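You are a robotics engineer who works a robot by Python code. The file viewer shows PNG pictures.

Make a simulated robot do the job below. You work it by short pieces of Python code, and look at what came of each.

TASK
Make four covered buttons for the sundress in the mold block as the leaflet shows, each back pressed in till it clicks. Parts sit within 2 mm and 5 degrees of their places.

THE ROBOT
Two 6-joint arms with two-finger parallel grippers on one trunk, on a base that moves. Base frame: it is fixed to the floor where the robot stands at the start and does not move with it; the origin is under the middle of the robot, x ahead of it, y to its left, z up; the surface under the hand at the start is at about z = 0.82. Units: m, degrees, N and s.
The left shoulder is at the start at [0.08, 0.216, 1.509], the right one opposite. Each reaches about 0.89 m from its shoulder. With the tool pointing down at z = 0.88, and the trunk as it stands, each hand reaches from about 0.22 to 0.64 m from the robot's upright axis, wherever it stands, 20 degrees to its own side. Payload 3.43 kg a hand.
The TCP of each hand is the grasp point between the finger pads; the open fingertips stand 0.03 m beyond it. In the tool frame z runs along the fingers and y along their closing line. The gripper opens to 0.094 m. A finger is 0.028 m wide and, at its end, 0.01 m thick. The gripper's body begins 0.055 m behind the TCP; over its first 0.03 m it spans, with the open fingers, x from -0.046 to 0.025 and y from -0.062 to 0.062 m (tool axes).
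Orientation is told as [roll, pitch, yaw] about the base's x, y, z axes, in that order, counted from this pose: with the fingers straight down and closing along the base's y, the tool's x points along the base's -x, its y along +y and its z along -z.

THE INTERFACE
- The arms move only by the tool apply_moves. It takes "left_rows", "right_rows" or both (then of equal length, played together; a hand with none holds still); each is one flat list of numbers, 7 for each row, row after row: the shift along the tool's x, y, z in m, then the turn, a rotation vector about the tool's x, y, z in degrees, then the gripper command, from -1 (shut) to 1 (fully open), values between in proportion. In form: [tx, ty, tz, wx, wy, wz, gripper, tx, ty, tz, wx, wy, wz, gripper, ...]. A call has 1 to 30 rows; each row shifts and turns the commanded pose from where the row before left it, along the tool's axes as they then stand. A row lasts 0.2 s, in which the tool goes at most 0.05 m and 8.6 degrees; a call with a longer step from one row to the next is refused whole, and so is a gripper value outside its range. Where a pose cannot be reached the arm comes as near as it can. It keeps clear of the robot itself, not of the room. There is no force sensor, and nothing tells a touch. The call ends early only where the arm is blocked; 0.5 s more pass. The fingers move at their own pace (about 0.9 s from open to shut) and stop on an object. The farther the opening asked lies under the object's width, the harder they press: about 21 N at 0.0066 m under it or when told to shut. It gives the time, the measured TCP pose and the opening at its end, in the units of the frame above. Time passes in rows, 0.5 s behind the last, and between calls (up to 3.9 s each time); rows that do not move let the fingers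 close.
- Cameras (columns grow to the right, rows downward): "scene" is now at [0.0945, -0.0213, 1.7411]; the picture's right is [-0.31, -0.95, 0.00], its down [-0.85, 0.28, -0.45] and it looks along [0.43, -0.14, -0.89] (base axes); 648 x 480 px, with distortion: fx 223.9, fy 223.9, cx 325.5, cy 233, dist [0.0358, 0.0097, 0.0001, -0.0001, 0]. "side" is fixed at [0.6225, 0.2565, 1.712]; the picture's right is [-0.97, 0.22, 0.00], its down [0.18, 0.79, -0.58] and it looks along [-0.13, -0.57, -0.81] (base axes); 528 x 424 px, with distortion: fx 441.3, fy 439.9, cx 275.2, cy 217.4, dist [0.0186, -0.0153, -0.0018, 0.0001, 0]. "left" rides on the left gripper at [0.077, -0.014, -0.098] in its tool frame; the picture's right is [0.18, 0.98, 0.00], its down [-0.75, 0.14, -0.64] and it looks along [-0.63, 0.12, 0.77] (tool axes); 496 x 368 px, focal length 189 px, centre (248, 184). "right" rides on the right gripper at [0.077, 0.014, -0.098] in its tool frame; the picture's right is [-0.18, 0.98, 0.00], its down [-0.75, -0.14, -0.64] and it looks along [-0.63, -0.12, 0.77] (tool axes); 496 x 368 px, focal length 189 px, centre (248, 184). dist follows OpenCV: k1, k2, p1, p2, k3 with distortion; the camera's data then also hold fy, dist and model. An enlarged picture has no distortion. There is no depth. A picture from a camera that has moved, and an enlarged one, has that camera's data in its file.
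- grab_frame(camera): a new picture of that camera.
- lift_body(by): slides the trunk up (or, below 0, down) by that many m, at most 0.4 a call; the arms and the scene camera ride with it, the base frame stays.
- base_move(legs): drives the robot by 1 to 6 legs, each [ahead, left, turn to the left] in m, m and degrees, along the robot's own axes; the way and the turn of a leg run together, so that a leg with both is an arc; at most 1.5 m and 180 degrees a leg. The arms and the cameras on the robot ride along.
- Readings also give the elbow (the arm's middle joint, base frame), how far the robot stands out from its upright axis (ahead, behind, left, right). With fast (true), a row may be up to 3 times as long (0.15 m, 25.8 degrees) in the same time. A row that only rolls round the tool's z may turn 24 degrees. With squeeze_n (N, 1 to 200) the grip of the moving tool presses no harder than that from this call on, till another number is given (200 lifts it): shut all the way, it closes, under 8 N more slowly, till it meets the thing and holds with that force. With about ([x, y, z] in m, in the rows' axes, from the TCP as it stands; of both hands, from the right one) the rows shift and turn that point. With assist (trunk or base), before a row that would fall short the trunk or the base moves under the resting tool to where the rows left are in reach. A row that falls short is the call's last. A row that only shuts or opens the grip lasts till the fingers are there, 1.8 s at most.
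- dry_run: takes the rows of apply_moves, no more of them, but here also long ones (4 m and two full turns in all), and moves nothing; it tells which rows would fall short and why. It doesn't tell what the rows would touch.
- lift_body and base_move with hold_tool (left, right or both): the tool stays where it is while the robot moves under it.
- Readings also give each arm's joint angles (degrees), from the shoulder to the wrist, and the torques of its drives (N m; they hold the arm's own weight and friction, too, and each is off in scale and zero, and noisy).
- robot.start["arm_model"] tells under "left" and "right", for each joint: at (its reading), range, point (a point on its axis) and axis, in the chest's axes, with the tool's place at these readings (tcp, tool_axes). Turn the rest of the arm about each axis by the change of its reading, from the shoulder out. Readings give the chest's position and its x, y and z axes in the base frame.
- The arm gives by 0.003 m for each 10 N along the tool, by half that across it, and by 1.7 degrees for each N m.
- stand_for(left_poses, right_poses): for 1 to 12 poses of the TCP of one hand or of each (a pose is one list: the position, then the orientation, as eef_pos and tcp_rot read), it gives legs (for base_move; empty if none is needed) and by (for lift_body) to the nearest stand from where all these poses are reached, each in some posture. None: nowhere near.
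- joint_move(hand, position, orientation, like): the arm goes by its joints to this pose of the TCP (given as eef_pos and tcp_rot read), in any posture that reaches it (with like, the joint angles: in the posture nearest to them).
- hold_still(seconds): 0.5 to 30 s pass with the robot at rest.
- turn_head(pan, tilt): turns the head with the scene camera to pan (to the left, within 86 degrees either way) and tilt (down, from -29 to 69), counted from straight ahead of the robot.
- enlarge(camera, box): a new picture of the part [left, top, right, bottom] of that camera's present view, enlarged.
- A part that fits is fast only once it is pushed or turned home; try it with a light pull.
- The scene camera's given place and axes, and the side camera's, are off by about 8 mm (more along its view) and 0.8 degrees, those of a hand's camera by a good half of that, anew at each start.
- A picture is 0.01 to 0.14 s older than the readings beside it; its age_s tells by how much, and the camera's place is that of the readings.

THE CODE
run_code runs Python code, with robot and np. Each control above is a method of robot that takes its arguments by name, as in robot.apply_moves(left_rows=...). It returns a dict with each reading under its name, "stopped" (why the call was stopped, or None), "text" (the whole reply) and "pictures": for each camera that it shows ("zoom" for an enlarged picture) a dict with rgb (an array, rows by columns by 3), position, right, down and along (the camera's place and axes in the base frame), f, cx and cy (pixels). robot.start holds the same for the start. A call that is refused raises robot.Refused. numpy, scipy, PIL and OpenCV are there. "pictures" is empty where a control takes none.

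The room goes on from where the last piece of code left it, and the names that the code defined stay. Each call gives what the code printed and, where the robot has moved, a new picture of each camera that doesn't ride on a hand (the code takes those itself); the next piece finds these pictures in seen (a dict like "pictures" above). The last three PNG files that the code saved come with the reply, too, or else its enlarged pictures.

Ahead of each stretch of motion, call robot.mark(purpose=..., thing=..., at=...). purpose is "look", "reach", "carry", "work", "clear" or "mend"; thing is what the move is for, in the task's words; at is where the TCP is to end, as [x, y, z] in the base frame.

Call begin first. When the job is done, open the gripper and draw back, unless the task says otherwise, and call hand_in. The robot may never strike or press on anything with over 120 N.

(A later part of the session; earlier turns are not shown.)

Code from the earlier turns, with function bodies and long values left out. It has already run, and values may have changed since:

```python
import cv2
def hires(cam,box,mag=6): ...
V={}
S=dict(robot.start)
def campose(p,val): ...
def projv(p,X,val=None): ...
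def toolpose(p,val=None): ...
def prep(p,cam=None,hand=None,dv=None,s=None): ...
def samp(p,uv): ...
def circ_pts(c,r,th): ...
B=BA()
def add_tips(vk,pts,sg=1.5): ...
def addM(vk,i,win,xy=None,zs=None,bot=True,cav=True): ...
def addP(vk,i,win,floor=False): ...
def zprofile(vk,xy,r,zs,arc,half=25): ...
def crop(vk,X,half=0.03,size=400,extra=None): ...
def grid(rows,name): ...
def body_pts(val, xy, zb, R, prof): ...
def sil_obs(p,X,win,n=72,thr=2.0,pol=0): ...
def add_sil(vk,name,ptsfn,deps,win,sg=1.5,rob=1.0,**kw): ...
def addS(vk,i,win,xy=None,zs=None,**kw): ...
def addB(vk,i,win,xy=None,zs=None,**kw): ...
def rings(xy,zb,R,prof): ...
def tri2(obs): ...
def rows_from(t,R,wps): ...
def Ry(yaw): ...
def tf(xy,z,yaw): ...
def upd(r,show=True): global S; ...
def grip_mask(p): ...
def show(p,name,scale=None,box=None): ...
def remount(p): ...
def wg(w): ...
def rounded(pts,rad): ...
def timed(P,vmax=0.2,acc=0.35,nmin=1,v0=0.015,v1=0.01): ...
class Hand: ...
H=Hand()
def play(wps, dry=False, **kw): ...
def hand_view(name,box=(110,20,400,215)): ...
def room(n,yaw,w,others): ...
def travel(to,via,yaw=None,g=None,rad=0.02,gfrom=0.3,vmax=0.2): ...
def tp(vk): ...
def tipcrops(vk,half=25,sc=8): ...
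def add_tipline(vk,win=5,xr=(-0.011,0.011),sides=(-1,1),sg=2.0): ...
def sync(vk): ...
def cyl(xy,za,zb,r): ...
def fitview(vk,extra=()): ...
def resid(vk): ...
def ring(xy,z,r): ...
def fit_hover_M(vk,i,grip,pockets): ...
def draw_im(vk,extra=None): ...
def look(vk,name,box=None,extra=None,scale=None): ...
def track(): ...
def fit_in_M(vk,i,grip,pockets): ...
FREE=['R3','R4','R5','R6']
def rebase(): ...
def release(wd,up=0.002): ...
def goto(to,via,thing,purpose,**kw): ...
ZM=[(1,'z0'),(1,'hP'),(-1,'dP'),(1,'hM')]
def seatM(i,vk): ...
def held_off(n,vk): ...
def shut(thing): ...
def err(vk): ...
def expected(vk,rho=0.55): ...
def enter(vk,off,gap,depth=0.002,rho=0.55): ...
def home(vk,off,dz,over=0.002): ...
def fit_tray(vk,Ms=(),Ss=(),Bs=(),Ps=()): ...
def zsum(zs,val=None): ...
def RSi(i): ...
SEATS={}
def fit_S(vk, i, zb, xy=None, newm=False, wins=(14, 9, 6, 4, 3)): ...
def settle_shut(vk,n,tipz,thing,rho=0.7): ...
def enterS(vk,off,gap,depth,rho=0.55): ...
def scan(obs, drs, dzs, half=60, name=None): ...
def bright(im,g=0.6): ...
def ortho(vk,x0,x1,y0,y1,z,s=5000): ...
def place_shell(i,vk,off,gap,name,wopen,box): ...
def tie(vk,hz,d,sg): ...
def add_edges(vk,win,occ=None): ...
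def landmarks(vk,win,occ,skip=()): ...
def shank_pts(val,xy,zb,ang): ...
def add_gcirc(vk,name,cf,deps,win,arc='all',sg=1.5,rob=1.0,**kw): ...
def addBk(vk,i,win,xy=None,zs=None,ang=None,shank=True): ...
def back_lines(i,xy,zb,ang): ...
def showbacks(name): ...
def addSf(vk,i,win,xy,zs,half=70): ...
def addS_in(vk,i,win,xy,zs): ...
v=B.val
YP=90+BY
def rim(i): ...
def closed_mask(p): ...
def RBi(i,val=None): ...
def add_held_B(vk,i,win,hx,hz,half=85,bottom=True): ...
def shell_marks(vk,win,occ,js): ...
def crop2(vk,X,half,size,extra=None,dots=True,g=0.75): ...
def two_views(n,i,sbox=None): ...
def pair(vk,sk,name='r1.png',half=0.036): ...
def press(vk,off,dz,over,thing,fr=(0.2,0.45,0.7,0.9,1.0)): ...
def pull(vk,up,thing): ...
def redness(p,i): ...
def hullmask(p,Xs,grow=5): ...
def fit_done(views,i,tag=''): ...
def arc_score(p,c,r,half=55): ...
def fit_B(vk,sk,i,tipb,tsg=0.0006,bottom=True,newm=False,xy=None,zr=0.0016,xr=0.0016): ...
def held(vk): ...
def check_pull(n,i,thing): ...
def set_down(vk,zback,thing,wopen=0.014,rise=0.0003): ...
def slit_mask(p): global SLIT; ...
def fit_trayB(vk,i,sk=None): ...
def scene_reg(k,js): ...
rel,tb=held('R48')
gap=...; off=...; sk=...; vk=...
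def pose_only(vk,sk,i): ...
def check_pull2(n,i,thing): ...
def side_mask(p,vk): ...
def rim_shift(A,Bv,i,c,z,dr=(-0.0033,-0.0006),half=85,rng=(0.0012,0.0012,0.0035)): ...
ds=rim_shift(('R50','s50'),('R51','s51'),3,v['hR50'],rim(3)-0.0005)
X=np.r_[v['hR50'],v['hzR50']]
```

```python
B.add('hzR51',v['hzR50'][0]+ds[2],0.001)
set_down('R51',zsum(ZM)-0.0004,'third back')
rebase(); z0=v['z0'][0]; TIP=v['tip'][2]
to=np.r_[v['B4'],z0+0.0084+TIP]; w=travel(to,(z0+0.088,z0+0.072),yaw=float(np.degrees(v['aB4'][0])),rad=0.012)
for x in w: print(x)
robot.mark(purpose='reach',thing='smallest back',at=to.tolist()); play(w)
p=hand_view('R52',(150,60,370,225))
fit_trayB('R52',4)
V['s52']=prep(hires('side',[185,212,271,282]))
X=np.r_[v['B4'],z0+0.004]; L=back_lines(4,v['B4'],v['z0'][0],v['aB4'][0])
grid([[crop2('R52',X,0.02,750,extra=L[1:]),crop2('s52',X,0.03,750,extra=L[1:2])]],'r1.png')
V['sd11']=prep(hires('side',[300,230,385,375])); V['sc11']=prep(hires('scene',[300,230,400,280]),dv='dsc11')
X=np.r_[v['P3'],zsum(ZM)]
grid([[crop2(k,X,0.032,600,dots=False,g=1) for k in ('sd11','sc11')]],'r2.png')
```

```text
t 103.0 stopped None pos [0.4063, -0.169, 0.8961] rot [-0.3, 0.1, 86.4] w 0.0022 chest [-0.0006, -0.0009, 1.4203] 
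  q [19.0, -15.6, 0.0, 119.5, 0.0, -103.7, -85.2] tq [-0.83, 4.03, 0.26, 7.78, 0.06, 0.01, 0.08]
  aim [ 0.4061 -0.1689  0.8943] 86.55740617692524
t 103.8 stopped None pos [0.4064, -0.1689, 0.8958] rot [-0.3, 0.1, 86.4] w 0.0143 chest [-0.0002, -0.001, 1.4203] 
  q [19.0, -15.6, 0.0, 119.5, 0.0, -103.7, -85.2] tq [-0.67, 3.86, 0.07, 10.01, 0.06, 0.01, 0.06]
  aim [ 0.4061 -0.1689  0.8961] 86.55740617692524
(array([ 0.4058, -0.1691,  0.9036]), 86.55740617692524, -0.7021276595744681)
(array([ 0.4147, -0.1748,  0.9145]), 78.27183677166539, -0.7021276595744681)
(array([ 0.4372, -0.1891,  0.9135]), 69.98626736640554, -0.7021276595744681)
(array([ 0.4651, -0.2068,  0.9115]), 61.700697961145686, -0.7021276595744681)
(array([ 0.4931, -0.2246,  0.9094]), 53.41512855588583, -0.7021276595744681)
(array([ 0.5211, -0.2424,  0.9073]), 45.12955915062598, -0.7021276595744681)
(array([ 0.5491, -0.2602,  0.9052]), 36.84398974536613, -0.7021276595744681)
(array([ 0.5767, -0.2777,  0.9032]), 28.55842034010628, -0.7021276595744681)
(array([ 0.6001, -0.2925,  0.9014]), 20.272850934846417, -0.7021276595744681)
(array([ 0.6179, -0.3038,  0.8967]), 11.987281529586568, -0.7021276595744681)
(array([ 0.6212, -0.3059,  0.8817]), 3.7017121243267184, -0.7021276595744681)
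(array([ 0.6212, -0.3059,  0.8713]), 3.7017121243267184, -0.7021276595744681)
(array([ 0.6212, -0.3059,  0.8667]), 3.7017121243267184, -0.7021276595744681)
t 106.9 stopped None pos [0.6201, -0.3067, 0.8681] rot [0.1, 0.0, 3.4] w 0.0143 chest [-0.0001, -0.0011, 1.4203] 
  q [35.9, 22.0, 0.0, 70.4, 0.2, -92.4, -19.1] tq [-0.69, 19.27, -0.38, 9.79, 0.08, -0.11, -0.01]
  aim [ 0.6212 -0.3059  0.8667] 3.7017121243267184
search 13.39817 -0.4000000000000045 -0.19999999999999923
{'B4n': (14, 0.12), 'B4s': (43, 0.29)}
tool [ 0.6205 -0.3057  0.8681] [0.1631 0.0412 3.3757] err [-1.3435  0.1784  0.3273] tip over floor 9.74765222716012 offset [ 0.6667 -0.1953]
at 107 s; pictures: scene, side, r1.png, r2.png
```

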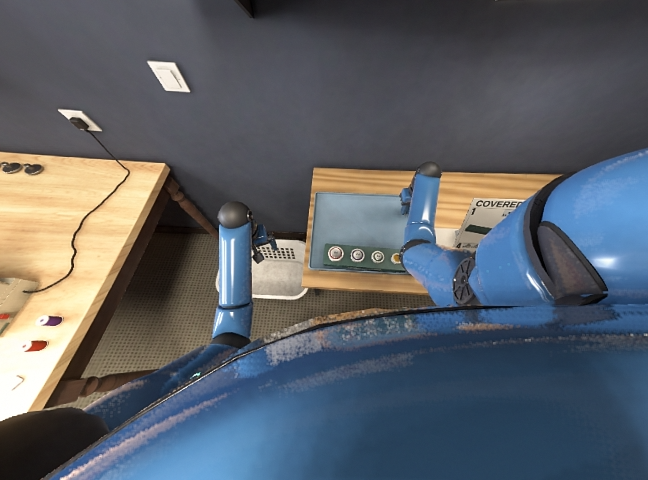

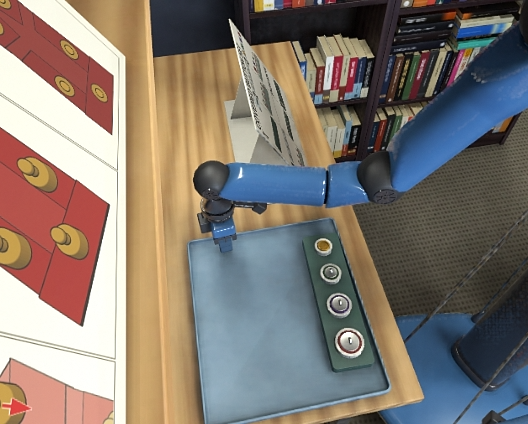

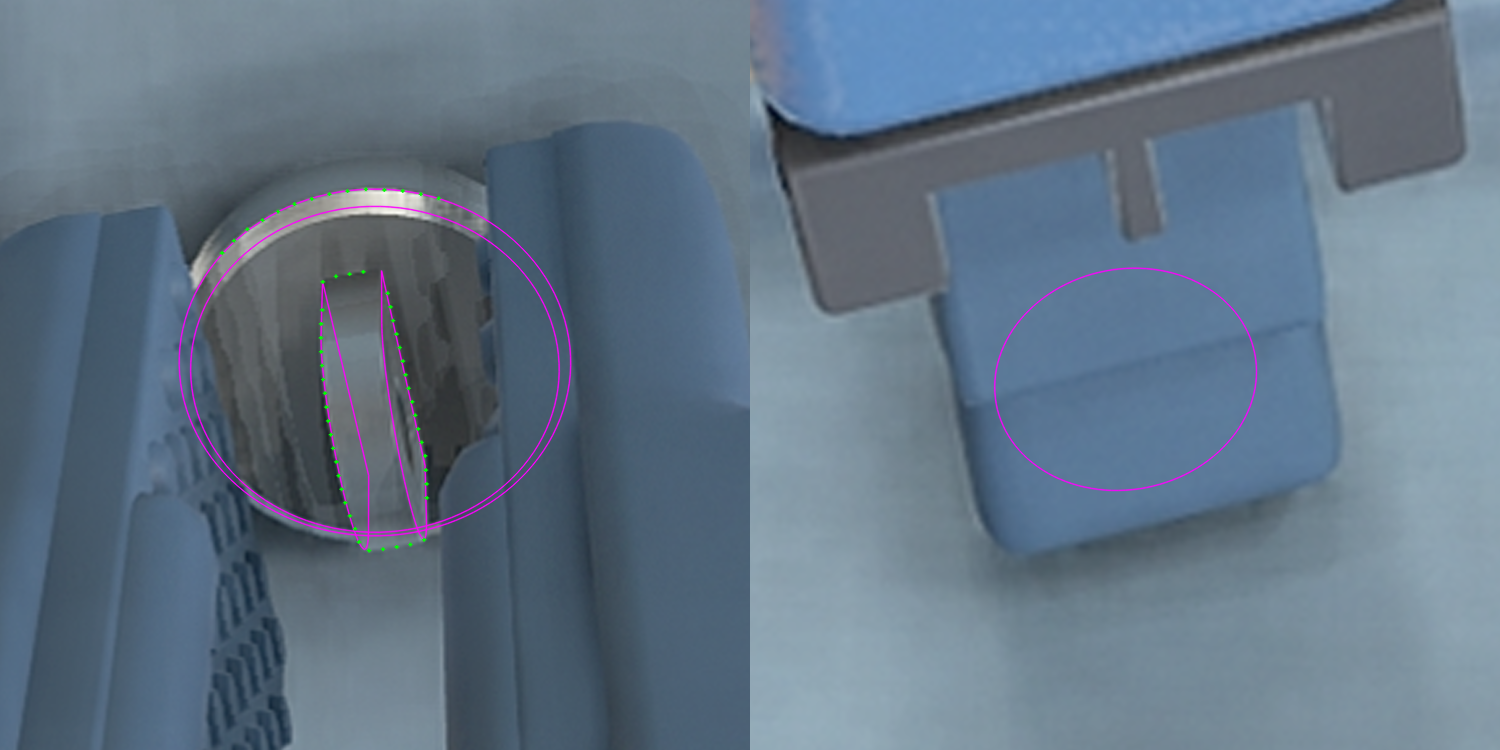

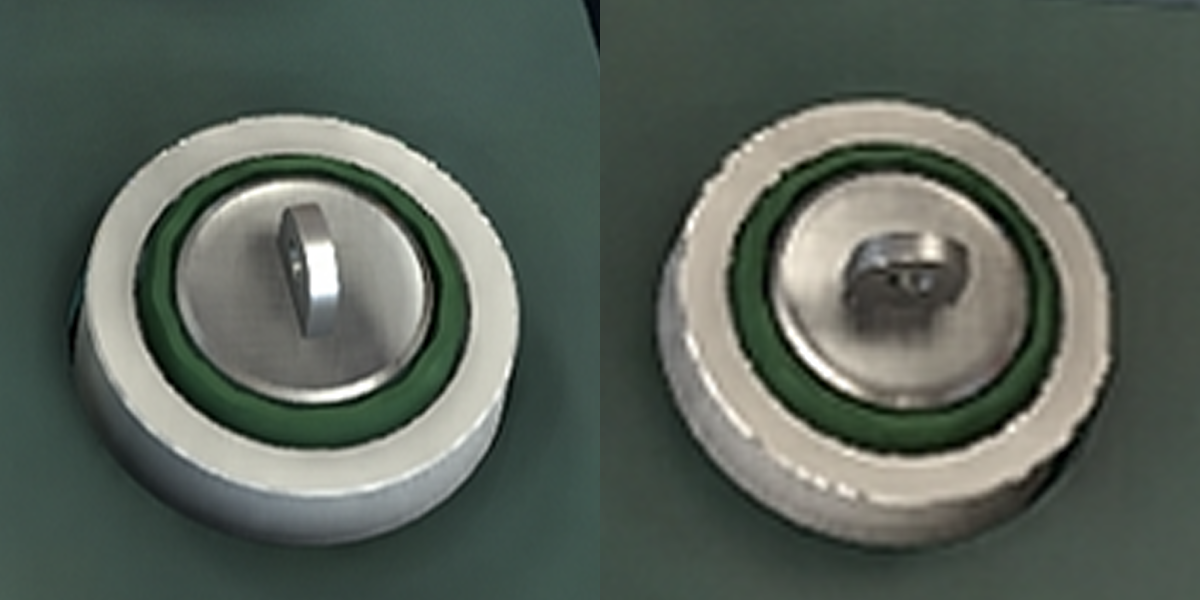

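```python
scene_reg('sc11',(1,2,3)); fit_done(['sd11','sc11'],3)
expected('R52',0.7); g=np.r_[v['B4']+[0.0003,0],z0+0.0086+TIP]
robot.mark(purpose='reach',thing='smallest back',at=g.tolist()); play([(g,H.yaw,H.g),(g,H.yaw,-1)])
assert 0.0005<S['right_gripper_width']<0.005
rebase(); grip=0.0086+TIP; zt=z0+grip+0.048
goto(np.r_[v[SEATS[4][0]],rim(4)+grip+0.003],(zt-0.010,zt),'smallest back','carry',rad=0.012,yaw=YP)
vk,sk=two_views(53,4); FREE.append(vk); pose_only(vk,sk,4)
t,R=toolpose(V[vk]); X=np.r_[t[:2],t[2]-grip]; L=[ring(X[:2],X[2]-0.0003,RBi(4))]
grid([[crop2(k,X,0.025,750,extra=L) for k in (vk,sk)]],'r1.png')
```

```text
3 mold in pocket [-0.1132  0.4558] shell in mold [ 0.1532 -0.0311] depth [-5.1882] back in shell [0.0441 0.0558] back z [-0.1375] angle to block [0.388]
t 107.7 stopped None pos [0.6216, -0.306, 0.8677] rot [0.1, 0.0, 3.4] w 0.0024 chest [-0.0003, -0.001, 1.4203] 
  q [35.9, 22.2, 0.0, 69.8, 0.2, -92.1, -19.0] tq [-0.29, 19.8, 0.32, 9.67, 0.07, 0.02, 0.06]
  aim [ 0.6215 -0.3059  0.8669] 3.7017121243267184
t 110.8 stopped None pos [0.4029, -0.2391, 0.9055] rot [-0.1, 0.1, 86.4] w 0.0023 chest [-0.0, -0.0011, 1.4203] 
  q [34.6, -14.6, 0.0, 120.6, -0.1, -105.8, -100.8] tq [-0.84, 4.89, -0.06, 9.53, 0.0, 0.04, 0.05]
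  aim [ 0.4023 -0.2399  0.906 ] 86.55740617692524
R53 {'M3o': (11, 0.12), 'M4o': (46, 0.13), 'e_fars': (21, 0.34), 'e_nears': (27, 0.28), 'e_rtv': (20, 0.3)} (array([ 0.4024, -0.2393,  0.9061]), array([-0.125 ,  0.1101, 86.3585])) err [-0.5436  0.6071 -0.896 ]
at 111 s; pictures: scene, side, r1.png
```

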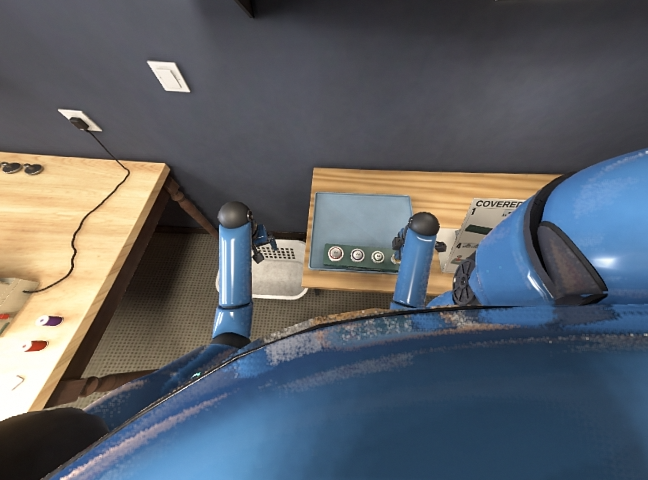

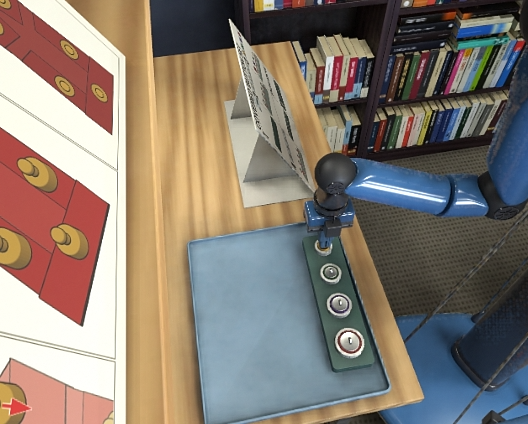

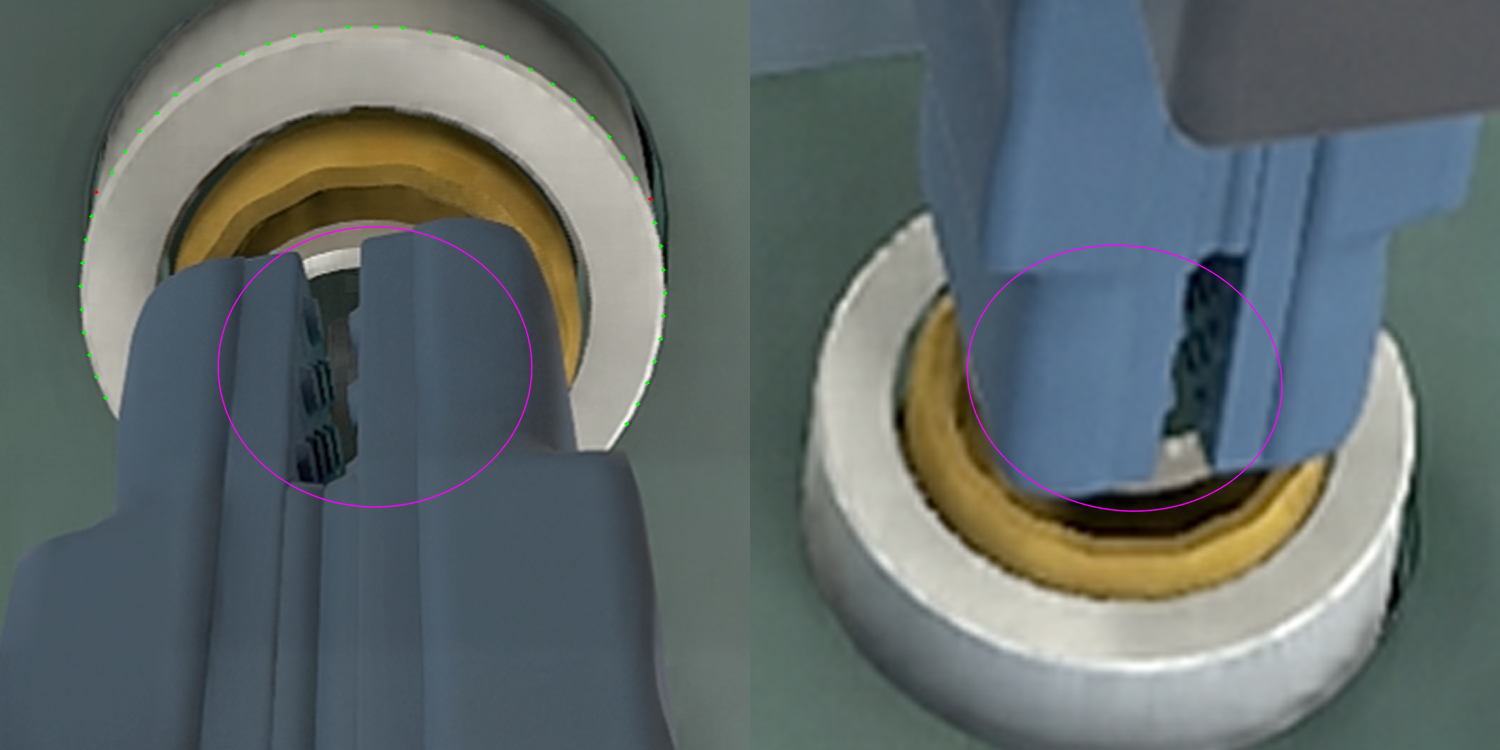

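```python
vk,sk='R53','s53'; t,R=toolpose(V[vk]); X0=np.r_[t[:2],t[2]-grip]
def uncrop(k,X,half,size,pts):
    p=V[k]; c=projv(p,X); tc,Rm=campose(p,B.val); sc=size/(2*p['f']/((X-tc)@Rm[:,2])*half); return (np.array(pts,float)-size/2)/sc+c
def only(k,polys):
    m=np.ones(V[k]['rgb'].shape[:2],np.uint8)
    for q_ in polys: cv2.fillPoly(m,[np.round(uncrop(k,X0,0.025,750,q_)).astype(np.int32)],0)
    V[k]['mask']=m>0
B.add('hR53',t[:2]+0.0011*R[:2,0],0.002); B.add('hzR53',X0[2]+0.0011,0.003); ay=R[:2,1]; p=V[vk]
B.terms[(vk,'mid')]=([p['dv'],'hR53'],lambda val,p=p,ay=ay: np.array([(val['hR53']-toolpose(p,val)[0][:2])@ay*1000]),0.15,100.)
tie(vk,'hzR53',0.0086,0.001)
only(vk,[[(270,245),(300,200),(410,200),(408,225),(356,233),(355,275),(310,280),(303,247)]]); only(sk,[[(1100-750,496),(1160-750,484),(1168-750,440),(1200-750,440),(1208-750,478),(1240-750,474),(1240-750,520),(1100-750,520)]])
for win in (3,2.5,2.5):
    for k in (vk,sk):
        w=win if k==vk else 1.6
        add_gcirc(k,'B4n',lambda val:(np.r_[val['hR53'],val['hzR53'][0]+val['bk'][2]-val['bk'][1]],RBi(4,val)),['hR53','hzR53','bk'],w,arc='near',half=60,pol=-1,thr=2,n=260)
        add_gcirc(k,'B4b',lambda val:(np.r_[val['hR53'],val['hzR53'][0]+val['bb'][1]],RBi(4,val)),['hR53','hzR53','bk','bb'],w,arc='near',half=60,pol=-1,thr=2,n=260,sg=3)
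    B.solve(free=['hR53','hzR53'],keys=[k for k in B.terms if k[0] in(vk,sk)],iters=4)
print(resid(vk),resid(sk)); rel,tb=held(vk); print(rel*1000,tb*1000)
off=v[SEATS[4][0]]-v['hR53']; gap=v['hzR53'][0]-rim(4); print(off*1000,gap*1000)
L=back_lines(4,v['hR53'],v['hzR53'][0],np.radians(YP))[1:3]+[ring(v['hR53'],v['hzR53'][0]-0.0003,RBi(4))]
X=np.r_[v['hR53'],v['hzR53']]
grid([[crop2(k,X,0.017,750,extra=L) for k in (vk,sk)],[crop2(k,X,0.017,750,dots=False) for k in (vk,sk)]],'r1.png')
for k in (vk,sk): V[k]['mask']=V[k]['gm']
```

```text
{'M3o': (11, 0.12), 'M4o': (46, 0.13), 'e_fars': (21, 0.34), 'e_nears': (27, 0.28), 'e_rtv': (20, 0.3), 'mid': (1, 0.01), 'tie': (1, 1.01), 'B4n': (13, 0.07), 'B4b': (35, 0.09)} {'B4n': (10, 0.17), 'B4b': (26, 0.18)}
[-0.0464 -0.934 ] 7.593665091923718
[-0.1187  0.338 ] 4.067819363668179
at 111 s; pictures: r1.png
```

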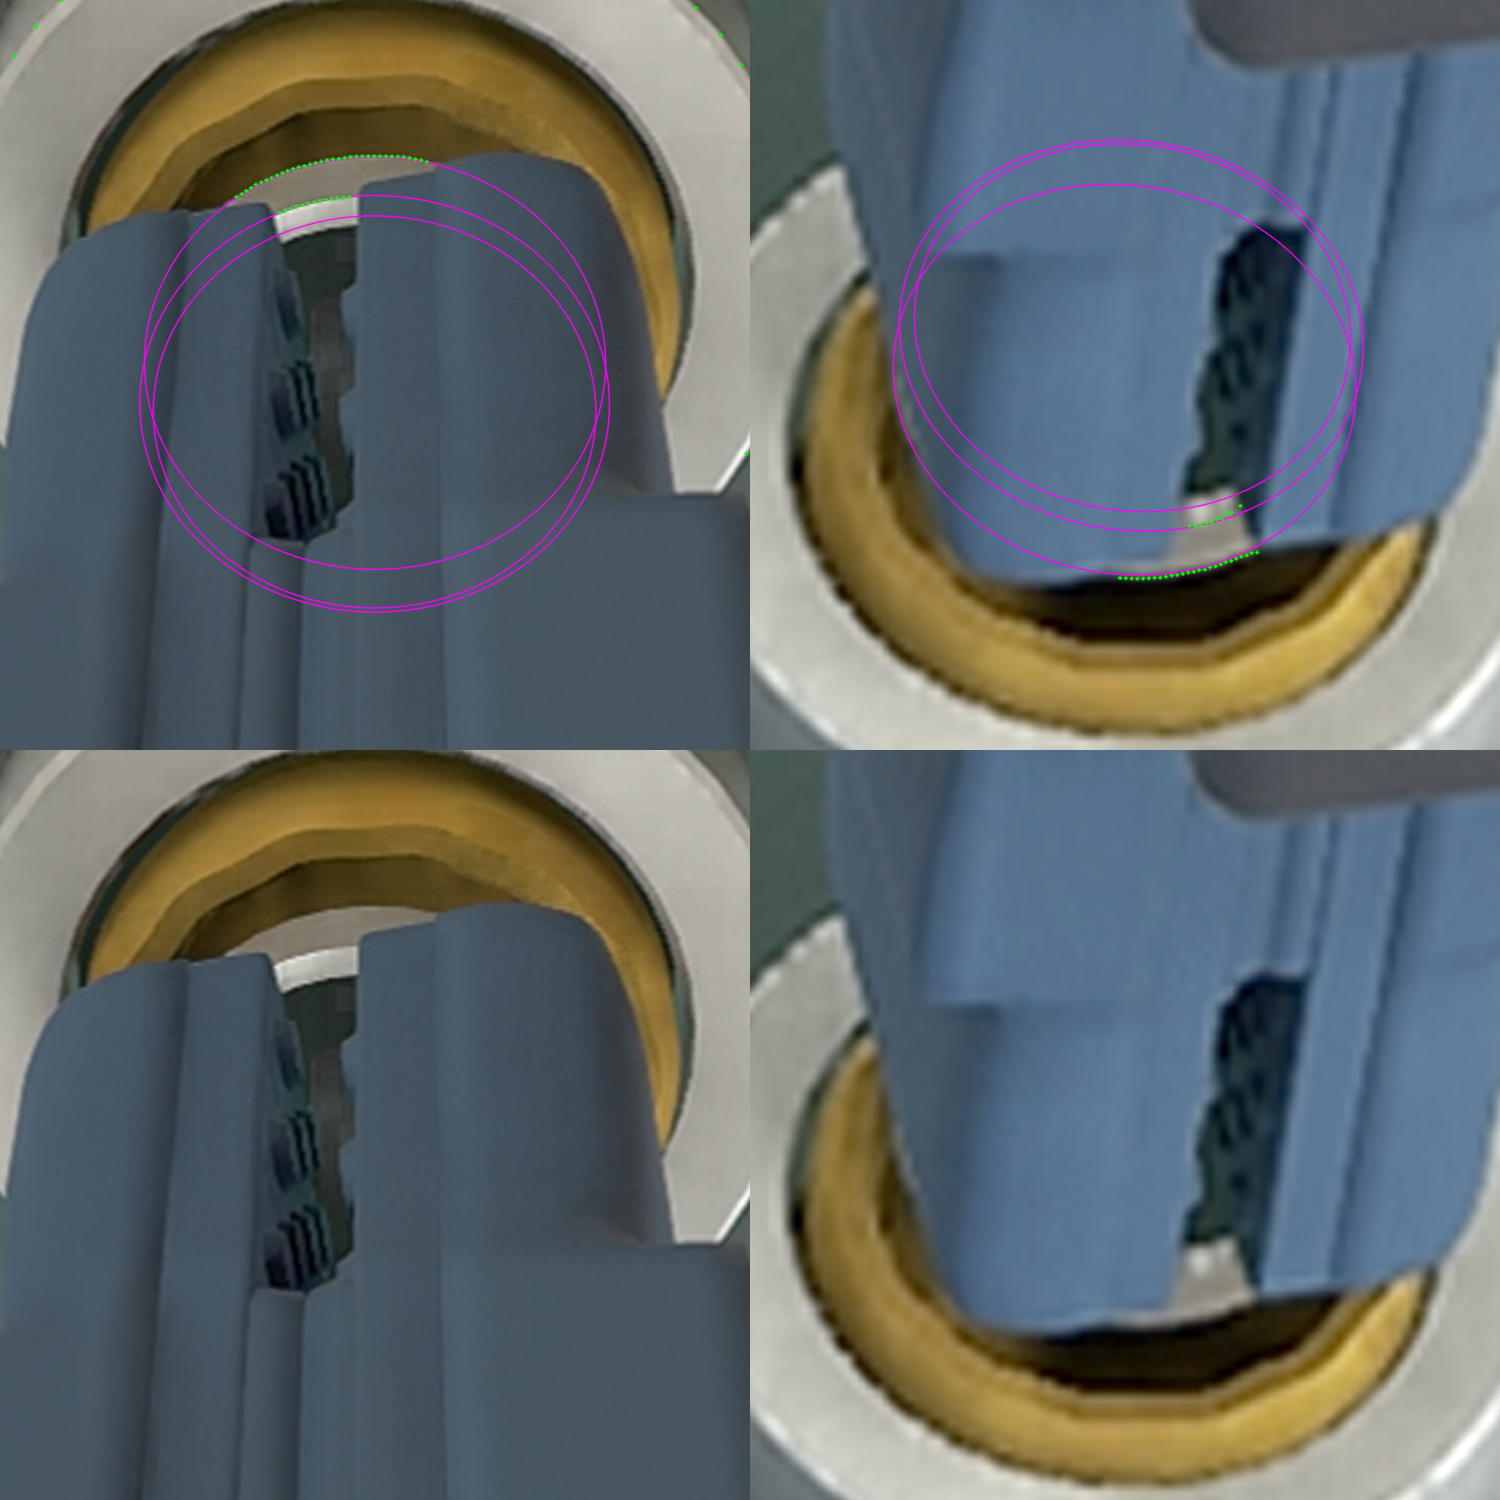

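```python
enterS('R53',off,gap,0.0022)
vk,sk=two_views(54,4); pose_only(vk,sk,4)
t,R=toolpose(V[vk]); B.add('hR54',t[:2]+rel,0.001); B.add('hzR54',t[2]-TIP-tb,0.001)
off=v[SEATS[4][0]]-v['hR54']; gap=v['hzR54'][0]-rim(4); print(off*1000,gap*1000)
L=back_lines(4,v['hR54'],v['hzR54'][0],np.radians(YP))[1:2]
X=np.r_[v['hR54'],v['hzR54']]
grid([[crop2(k,X,0.02,750,extra=L) for k in (vk,sk)]],'r1.png')
```

```text
t 111.8 stopped None pos [0.4027, -0.2387, 0.8995] rot [-0.1, 0.1, 86.4] w 0.0023 chest [-0.0003, -0.001, 1.4203] 
  q [34.4, -14.7, 0.0, 119.5, -0.1, -104.6, -100.5] tq [-0.38, 4.42, 0.65, 9.84, 0.09, -0.07, 0.06]
  aim [ 0.4023 -0.2389  0.8998] 86.55740617692524
R54 {'M3o': (8, 0.16), 'M4o': (46, 0.14), 'e_fars': (21, 0.22), 'e_nears': (17, 0.21), 'e_rtv': (20, 0.44)} (array([ 0.4028, -0.2383,  0.8994]), array([-0.0868,  0.188 , 86.3774])) err [-0.1748  0.9613 -1.3437]
[-0.4386 -0.6198] -2.599198397085334
at 112 s; pictures: scene, side, r1.png
```

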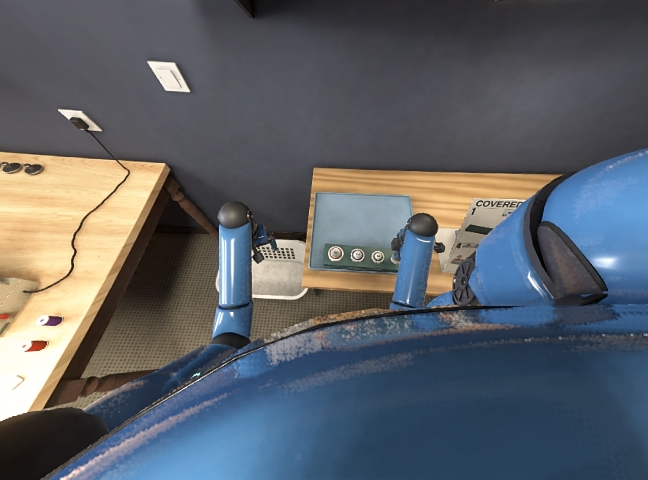

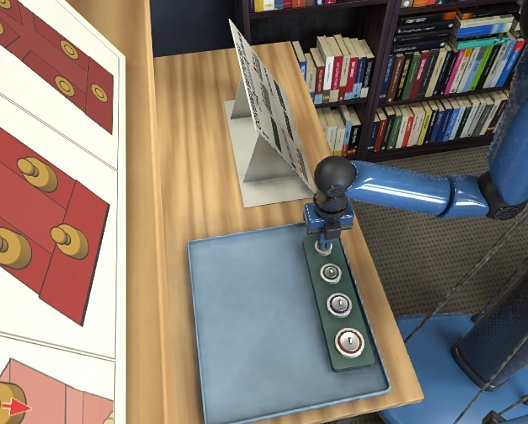

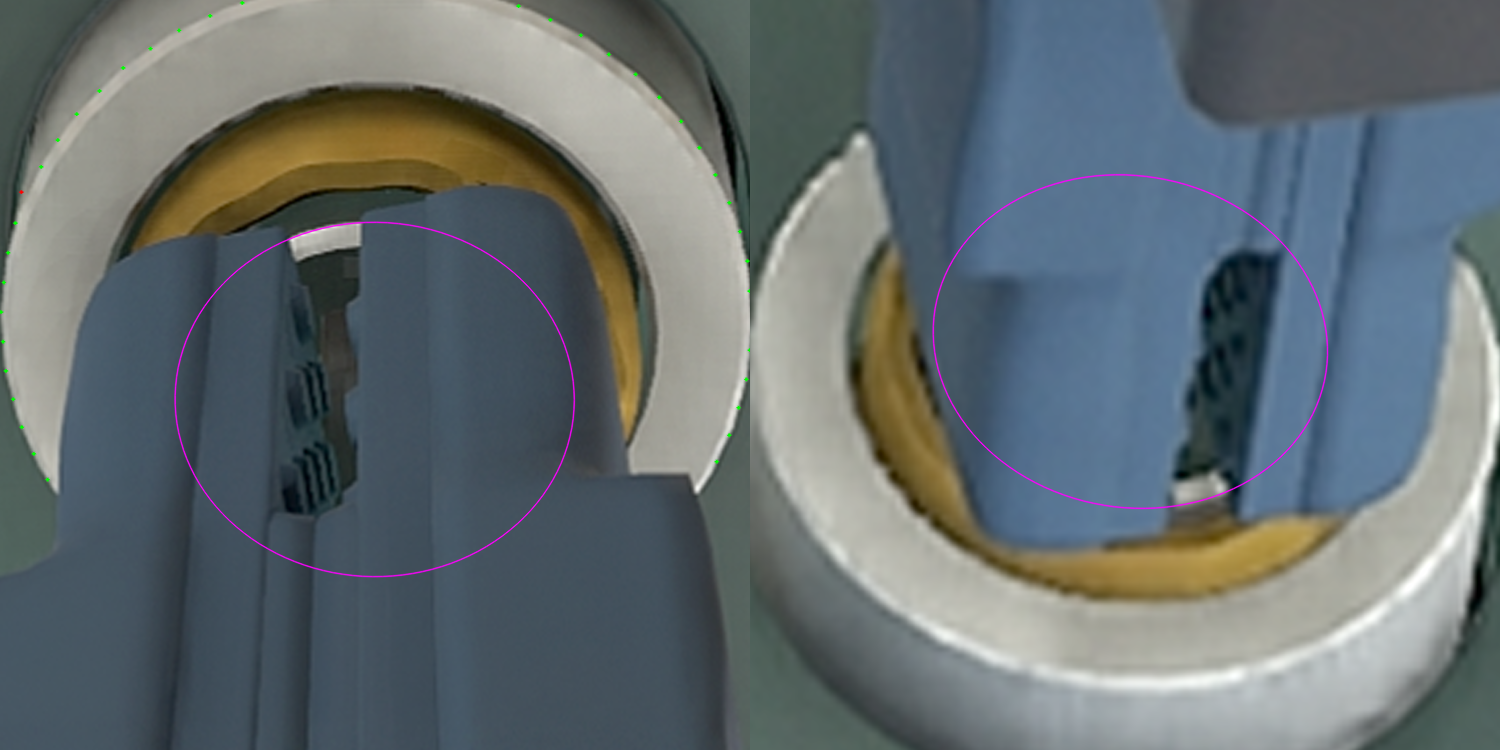

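```python
press('R54',off*0.7,0.0044+gap,0.009,'smallest back')
vk,sk=two_views(55,4); pose_only(vk,sk,4)
t,R=toolpose(V[vk]); B.add('hR55',t[:2]+rel,0.001); B.add('hzR55',zsum(ZM)-0.0008,0.001); print('tip over assumed seat',(t[2]-TIP-v['hzR55'])*1000)
X=np.r_[v['hR55'],v['hzR55']]; L=back_lines(4,v['hR55'],v['hzR55'][0],np.radians(YP))[1:2]
grid([[crop2(k,X,0.02,750,extra=L) for k in (vk,sk)]],'r0.png')
dt,ds=check_pull2(55,4,'smallest back')
```

```text
t 113.0 stopped None pos [0.4026, -0.2392, 0.8959] rot [-0.5, 0.3, 86.4] w 0.0023 chest [-0.0005, 0.0018, 1.42] 
  q [34.5, -14.9, 0.0, 118.9, -0.1, -103.5, -100.6] tq [-0.4, -0.6, 0.43, 2.11, 0.09, -0.09, 0.08]
  aim [ 0.4025 -0.2388  0.8886] 86.55740617692524
R55 {'M3o': (6, 0.08), 'M4o': (44, 0.26), 'e_fars': (21, 0.49), 'e_nears': (20, 0.15), 'e_rtv': (20, 0.72)} (array([ 0.4025, -0.2386,  0.8964]), array([-0.5065,  0.2979, 86.3588])) err [-0.3504  0.7202  6.6146]
tip over assumed seat [6.6585]
t 114.0 stopped None pos [0.4033, -0.2388, 0.899] rot [-0.1, 0.1, 86.4] w 0.0022 chest [0.0011, -0.0008, 1.4195] 
  q [34.4, -14.7, 0.0, 119.3, -0.1, -104.5, -100.6] tq [-0.83, 5.52, 0.45, 9.98, -0.01, -0.09, 0.05]
  aim [ 0.4022 -0.2393  0.8988] 86.55740617692524
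R56 {'M3o': (7, 0.54), 'M4o': (44, 0.34), 'e_fars': (21, 0.5), 'e_nears': (21, 0.7), 'e_rtv': (20, 1.04)} (array([ 0.4029, -0.2389,  0.8984]), array([-0.1077,  0.13  , 86.3785])) err [ 0.0288  0.4346 -1.3917]
hand shift [ 0.3768 -0.2907  1.9589]
('R55', 's55') -> ('R56', 's56') shell shift mm [0.2724 0.3531 2.7676] match 0.965 [273]
at 114 s; pictures: scene, side, r0.png, r1.png
```

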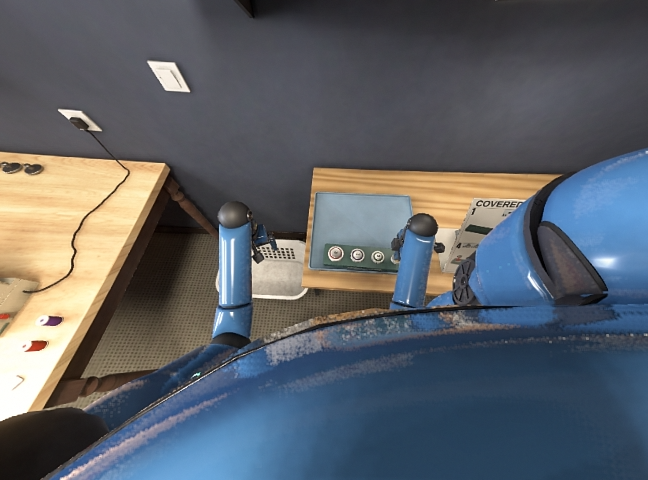

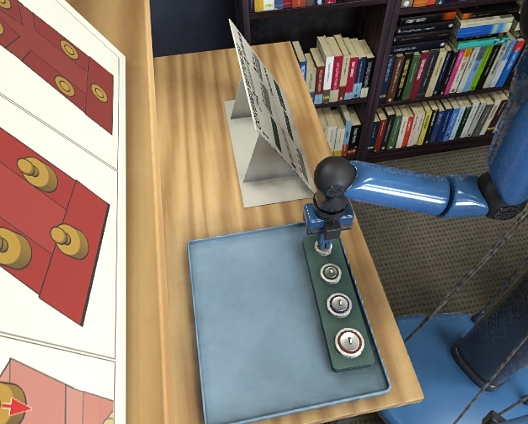

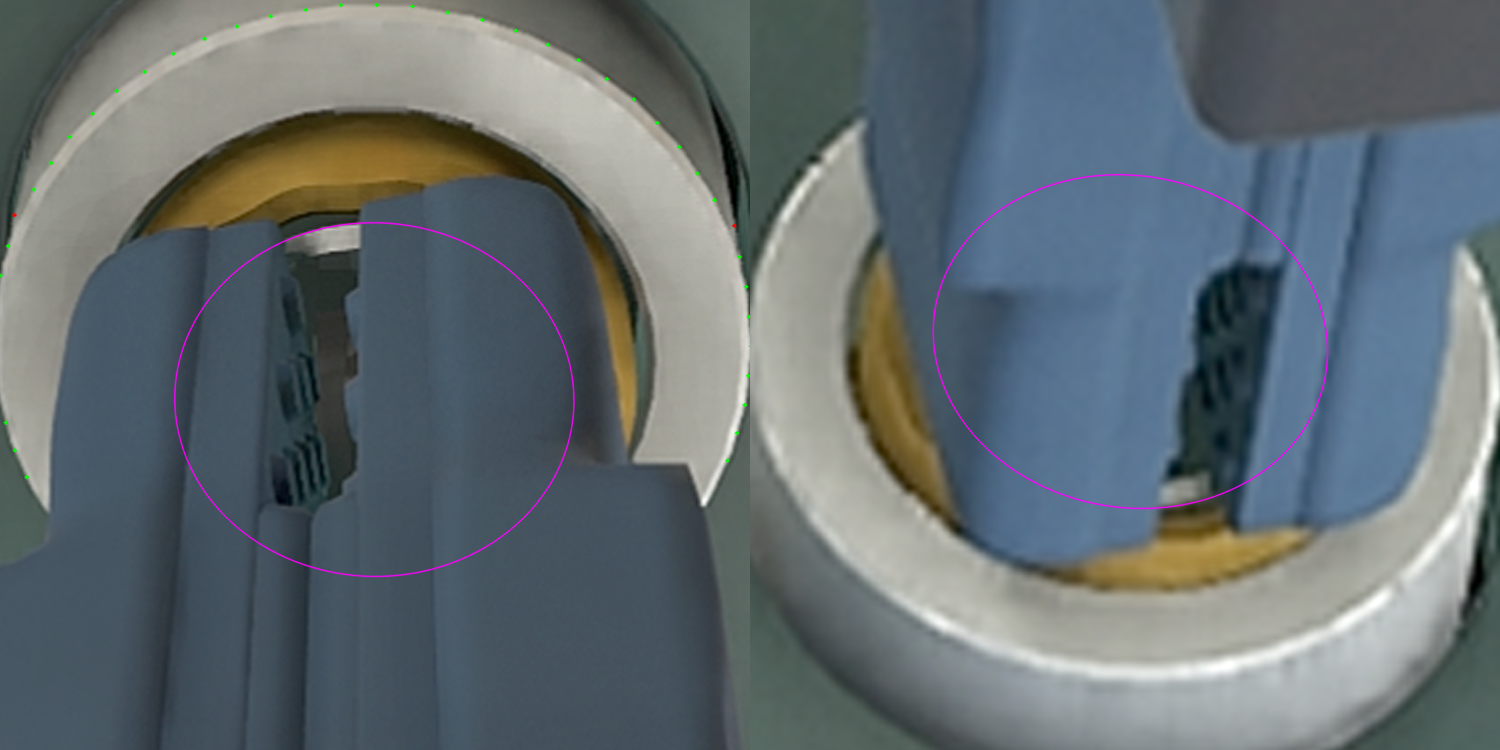

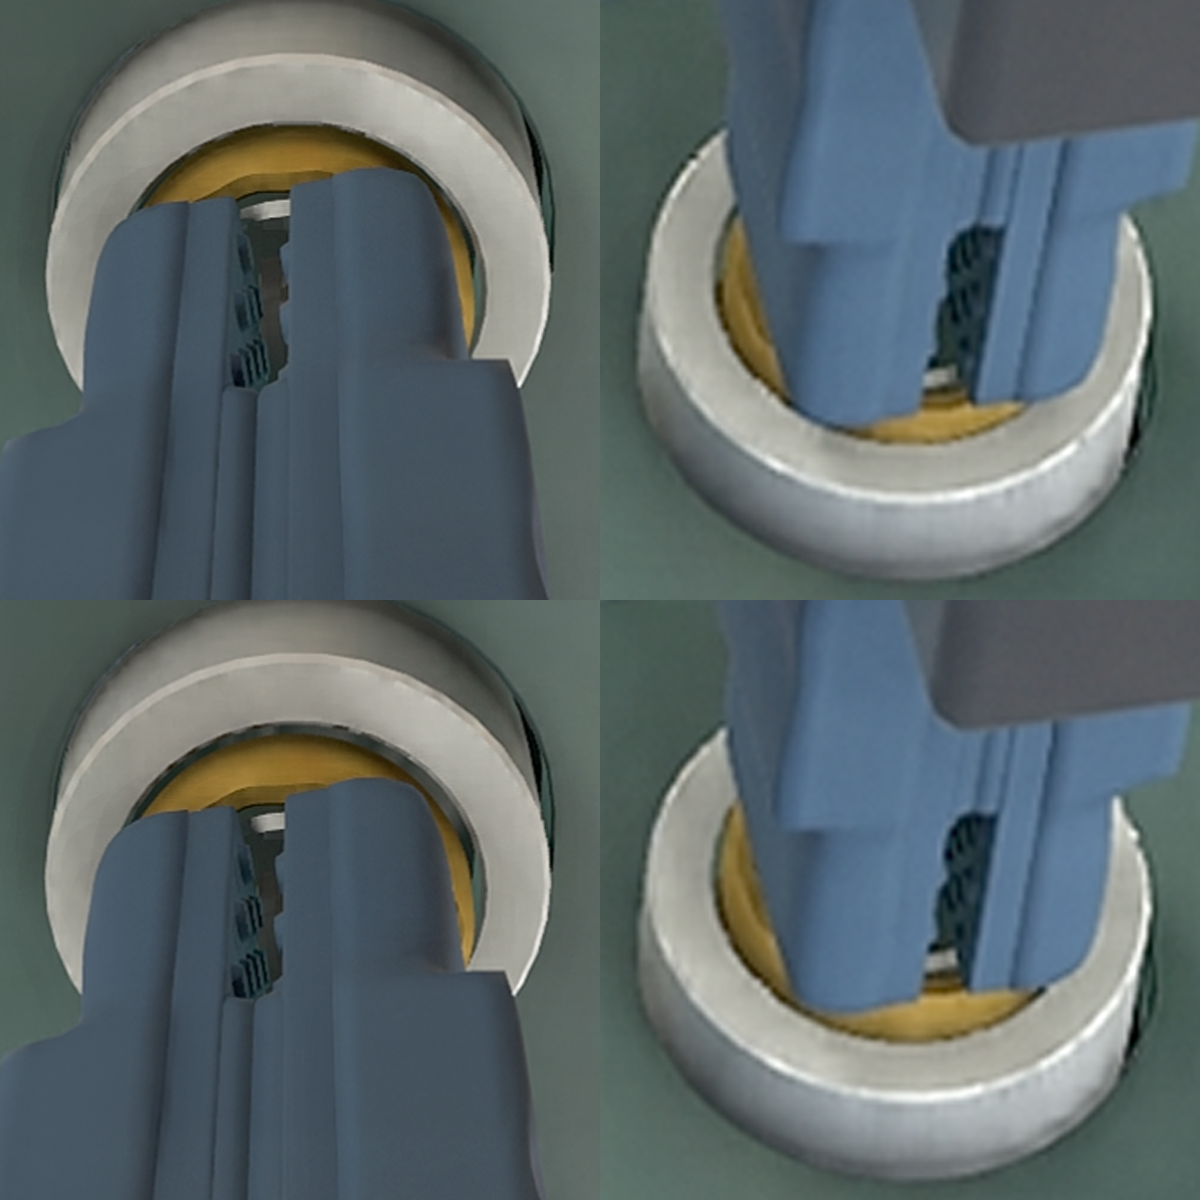

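```python
B.add('hzR56',zsum(ZM)-0.0006+0.0023,0.001)
set_down('R56',zsum(ZM)-0.0003,'smallest back')
p=hand_view('R57',(150,20,370,215)); slit_mask(p)
for win in (12,8,5,3,3): landmarks('R57',win,[]); fitview('R57')
print(tp('R57'))
rebase()
to=np.array([0.55,-0.20,0.955]); w=travel(to,(0.935,None),g=1.0,rad=0.015,gfrom=0.1)
play(w,dry=True)
robot.mark(purpose='clear',thing='covered buttons',at=to.tolist()); play(w)
V['sd12']=prep(hires('side',[300,225,385,375])); V['sc12']=prep(hires('scene',[300,230,420,280]),dv='dsc12')
show(V['sd12'],'r1.png',scale=1.4); show(V['sc12'],'r2.png',scale=2)
```

```text
t 114.5 stopped None pos [0.4021, -0.2389, 0.897] rot [-0.2, 0.1, 86.4] w 0.0022 chest [0.0012, -0.0008, 1.4196] 
  q [34.5, -14.8, 0.0, 119.0, -0.1, -103.9, -100.6] tq [-0.1, 2.61, 0.32, 8.65, 0.05, -0.25, -0.02]
  aim [ 0.4029 -0.2389  0.8949] 86.55740617692524
t 115.4 stopped None pos [0.4022, -0.239, 0.8979] rot [-0.2, 0.0, 86.4] w 0.0144 chest [0.0012, -0.0007, 1.4196] 
  q [34.5, -14.8, 0.0, 119.2, -0.1, -104.1, -100.6] tq [-0.36, 5.19, 0.23, 9.88, 0.02, -0.03, 0.05]
  aim [ 0.4029 -0.2389  0.8967] 86.55740617692524
(array([ 0.4026, -0.2388,  0.8971]), array([-0.1948,  0.0824, 86.3641]))
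9 rows: every row is in reach
t 117.6 stopped None pos [0.5502, -0.2, 0.9554] rot [-0.2, 0.0, 86.4] w 0.0941 chest [0.0013, -0.0008, 1.4196] 
  q [23.8, 9.1, 0.0, 104.4, -0.1, -113.3, -89.9] tq [-0.58, 14.76, 0.07, 9.6, 0.08, -0.1, 0.06]
  aim [ 0.55  -0.2    0.955] 86.55740617692524
at 118 s; pictures: scene, side, r1.png, r2.png
```

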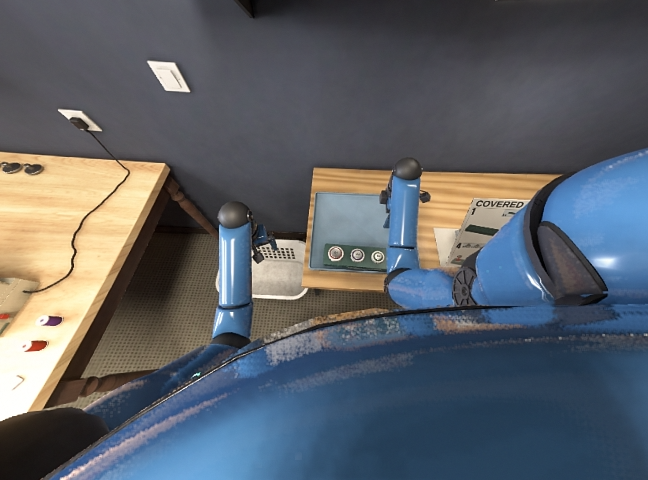

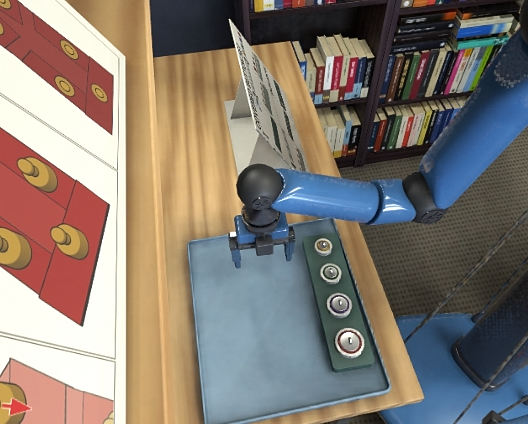

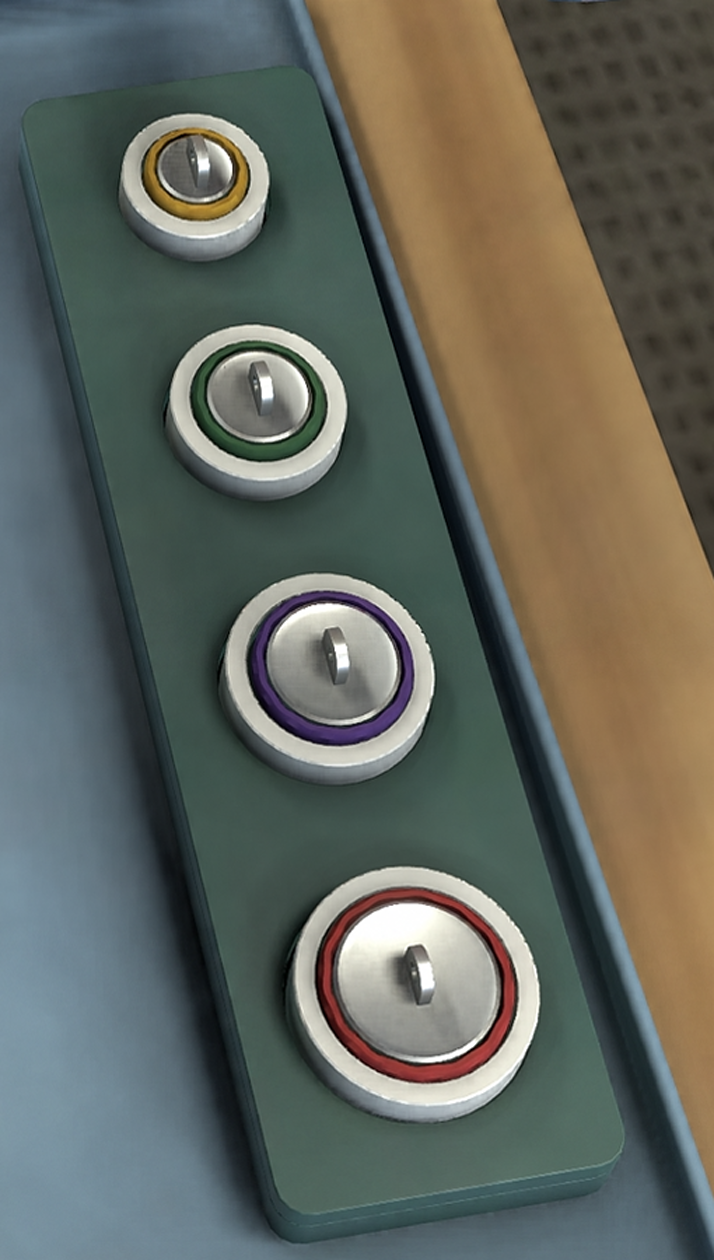

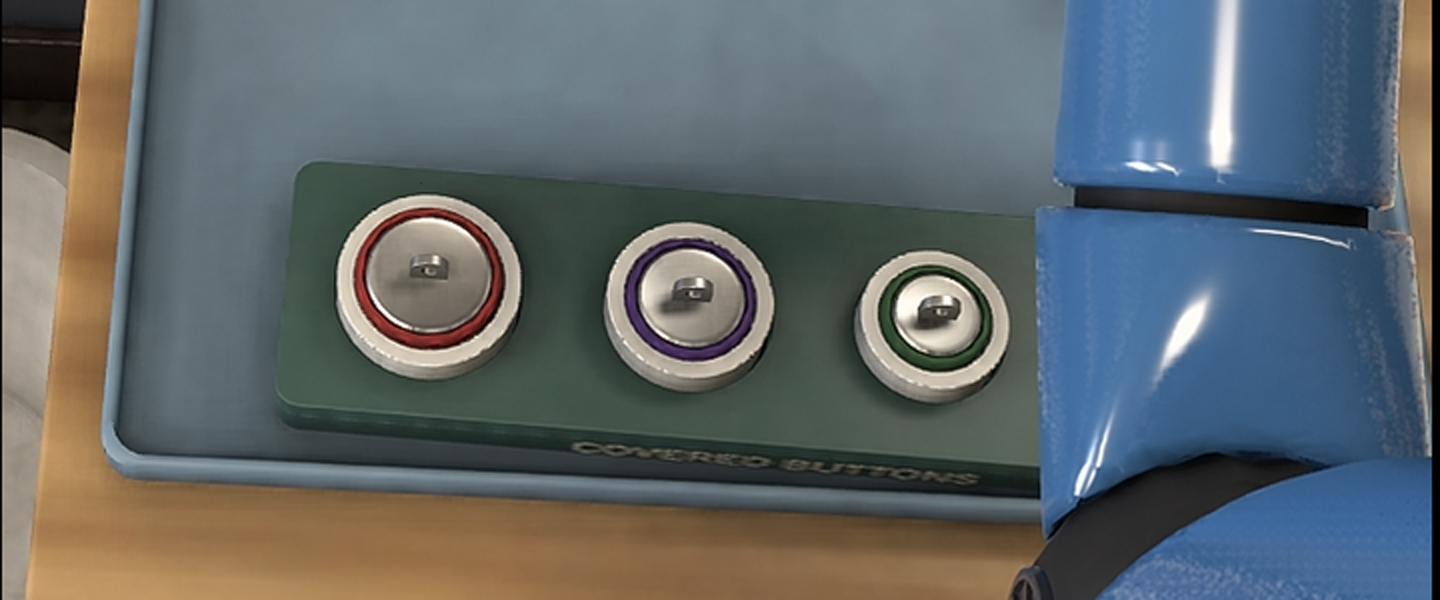

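```python
p=hand_view('R58',(300,0,496,230)); p['gm']=p['mask'].copy()
for win in (12,8,5,3,3): landmarks('R58',win,[]); fitview('R58')
scene_reg('sc12',(1,2,3))
for i in (1,2,3): fit_done(['sd12','sc12','R58'],i,'e')
fit_done(['sd12','R58'],4,'e')
print(resid('R58'))
print('shell z with back z:',[(i,round(float(v[f'zF{i}e'][0]-v[f'zG{i}e'][0])*1000,2)) for i in range(1,5)],'back off pocket centre',[np.round((v[f'F{i}e']-v[f'P{i}'])*1000,2) for i in range(1,5)])
look('R58','r1.png',scale=0.9)
grid([[crop2('sd12',np.r_[v[f'F{i}e'],v[f'zF{i}e']+0.003],0.036-0.003*i,380,dots=False,g=1) for i in range(1,5)],[crop2('R58',np.r_[v[f'F{i}e'],v[f'zF{i}e']+0.003],0.046-0.003*i,380,dots=False,g=0.8) for i in range(1,5)]],'r2.png')
```

```text
1 mold in pocket [-0.5032  0.1519] shell in mold [0.2179 0.1344] depth [-4.4464] back in shell [0.2681 0.2298] back z [-0.128] angle to block [0.3166]
2 mold in pocket [-0.0149  0.4861] shell in mold [-0.3216  0.0104] depth [-4.9395] back in shell [-0.1851  0.1424] back z [-0.1621] angle to block [1.2742]
3 mold in pocket [-0.1801  0.3781] shell in mold [0.2097 0.0866] depth [-5.1652] back in shell [0.0309 0.0441] back z [-0.0246] angle to block [1.3019]
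4 mold in pocket [ 0.4106 -0.2395] shell in mold [0.2663 0.2326] depth [-4.9831] back in shell [-0.0668  0.0316] back z [-0.01] angle to block [2.4396]
{'M2o': (26, 0.3), 'M3o': (72, 0.11), 'M4o': (64, 0.14), 'e_farv': (37, 0.51), 'B2n': (6, 0.2), 'S2': (8, 0.5), 'B3n': (28, 0.17), 'B3f': (22, 0.84), 'B3s': (45, 0.48), 'S3': (31, 0.2), 'B4n': (28, 0.37), 'B4f': (10, 0.65), 'B4s': (41, 0.41), 'S4': (31, 0.12), 'e_nears': (8, 3.5)}
shell z with back z: [(1, 4.32), (2, 4.78), (3, 5.14), (4, 4.97)] back off pocket centre [array([-0.02,  0.52]), array([-0.52,  0.64]), array([0.06, 0.51]), array([0.61, 0.02])]
at 118 s; pictures: r1.png, r2.png
```

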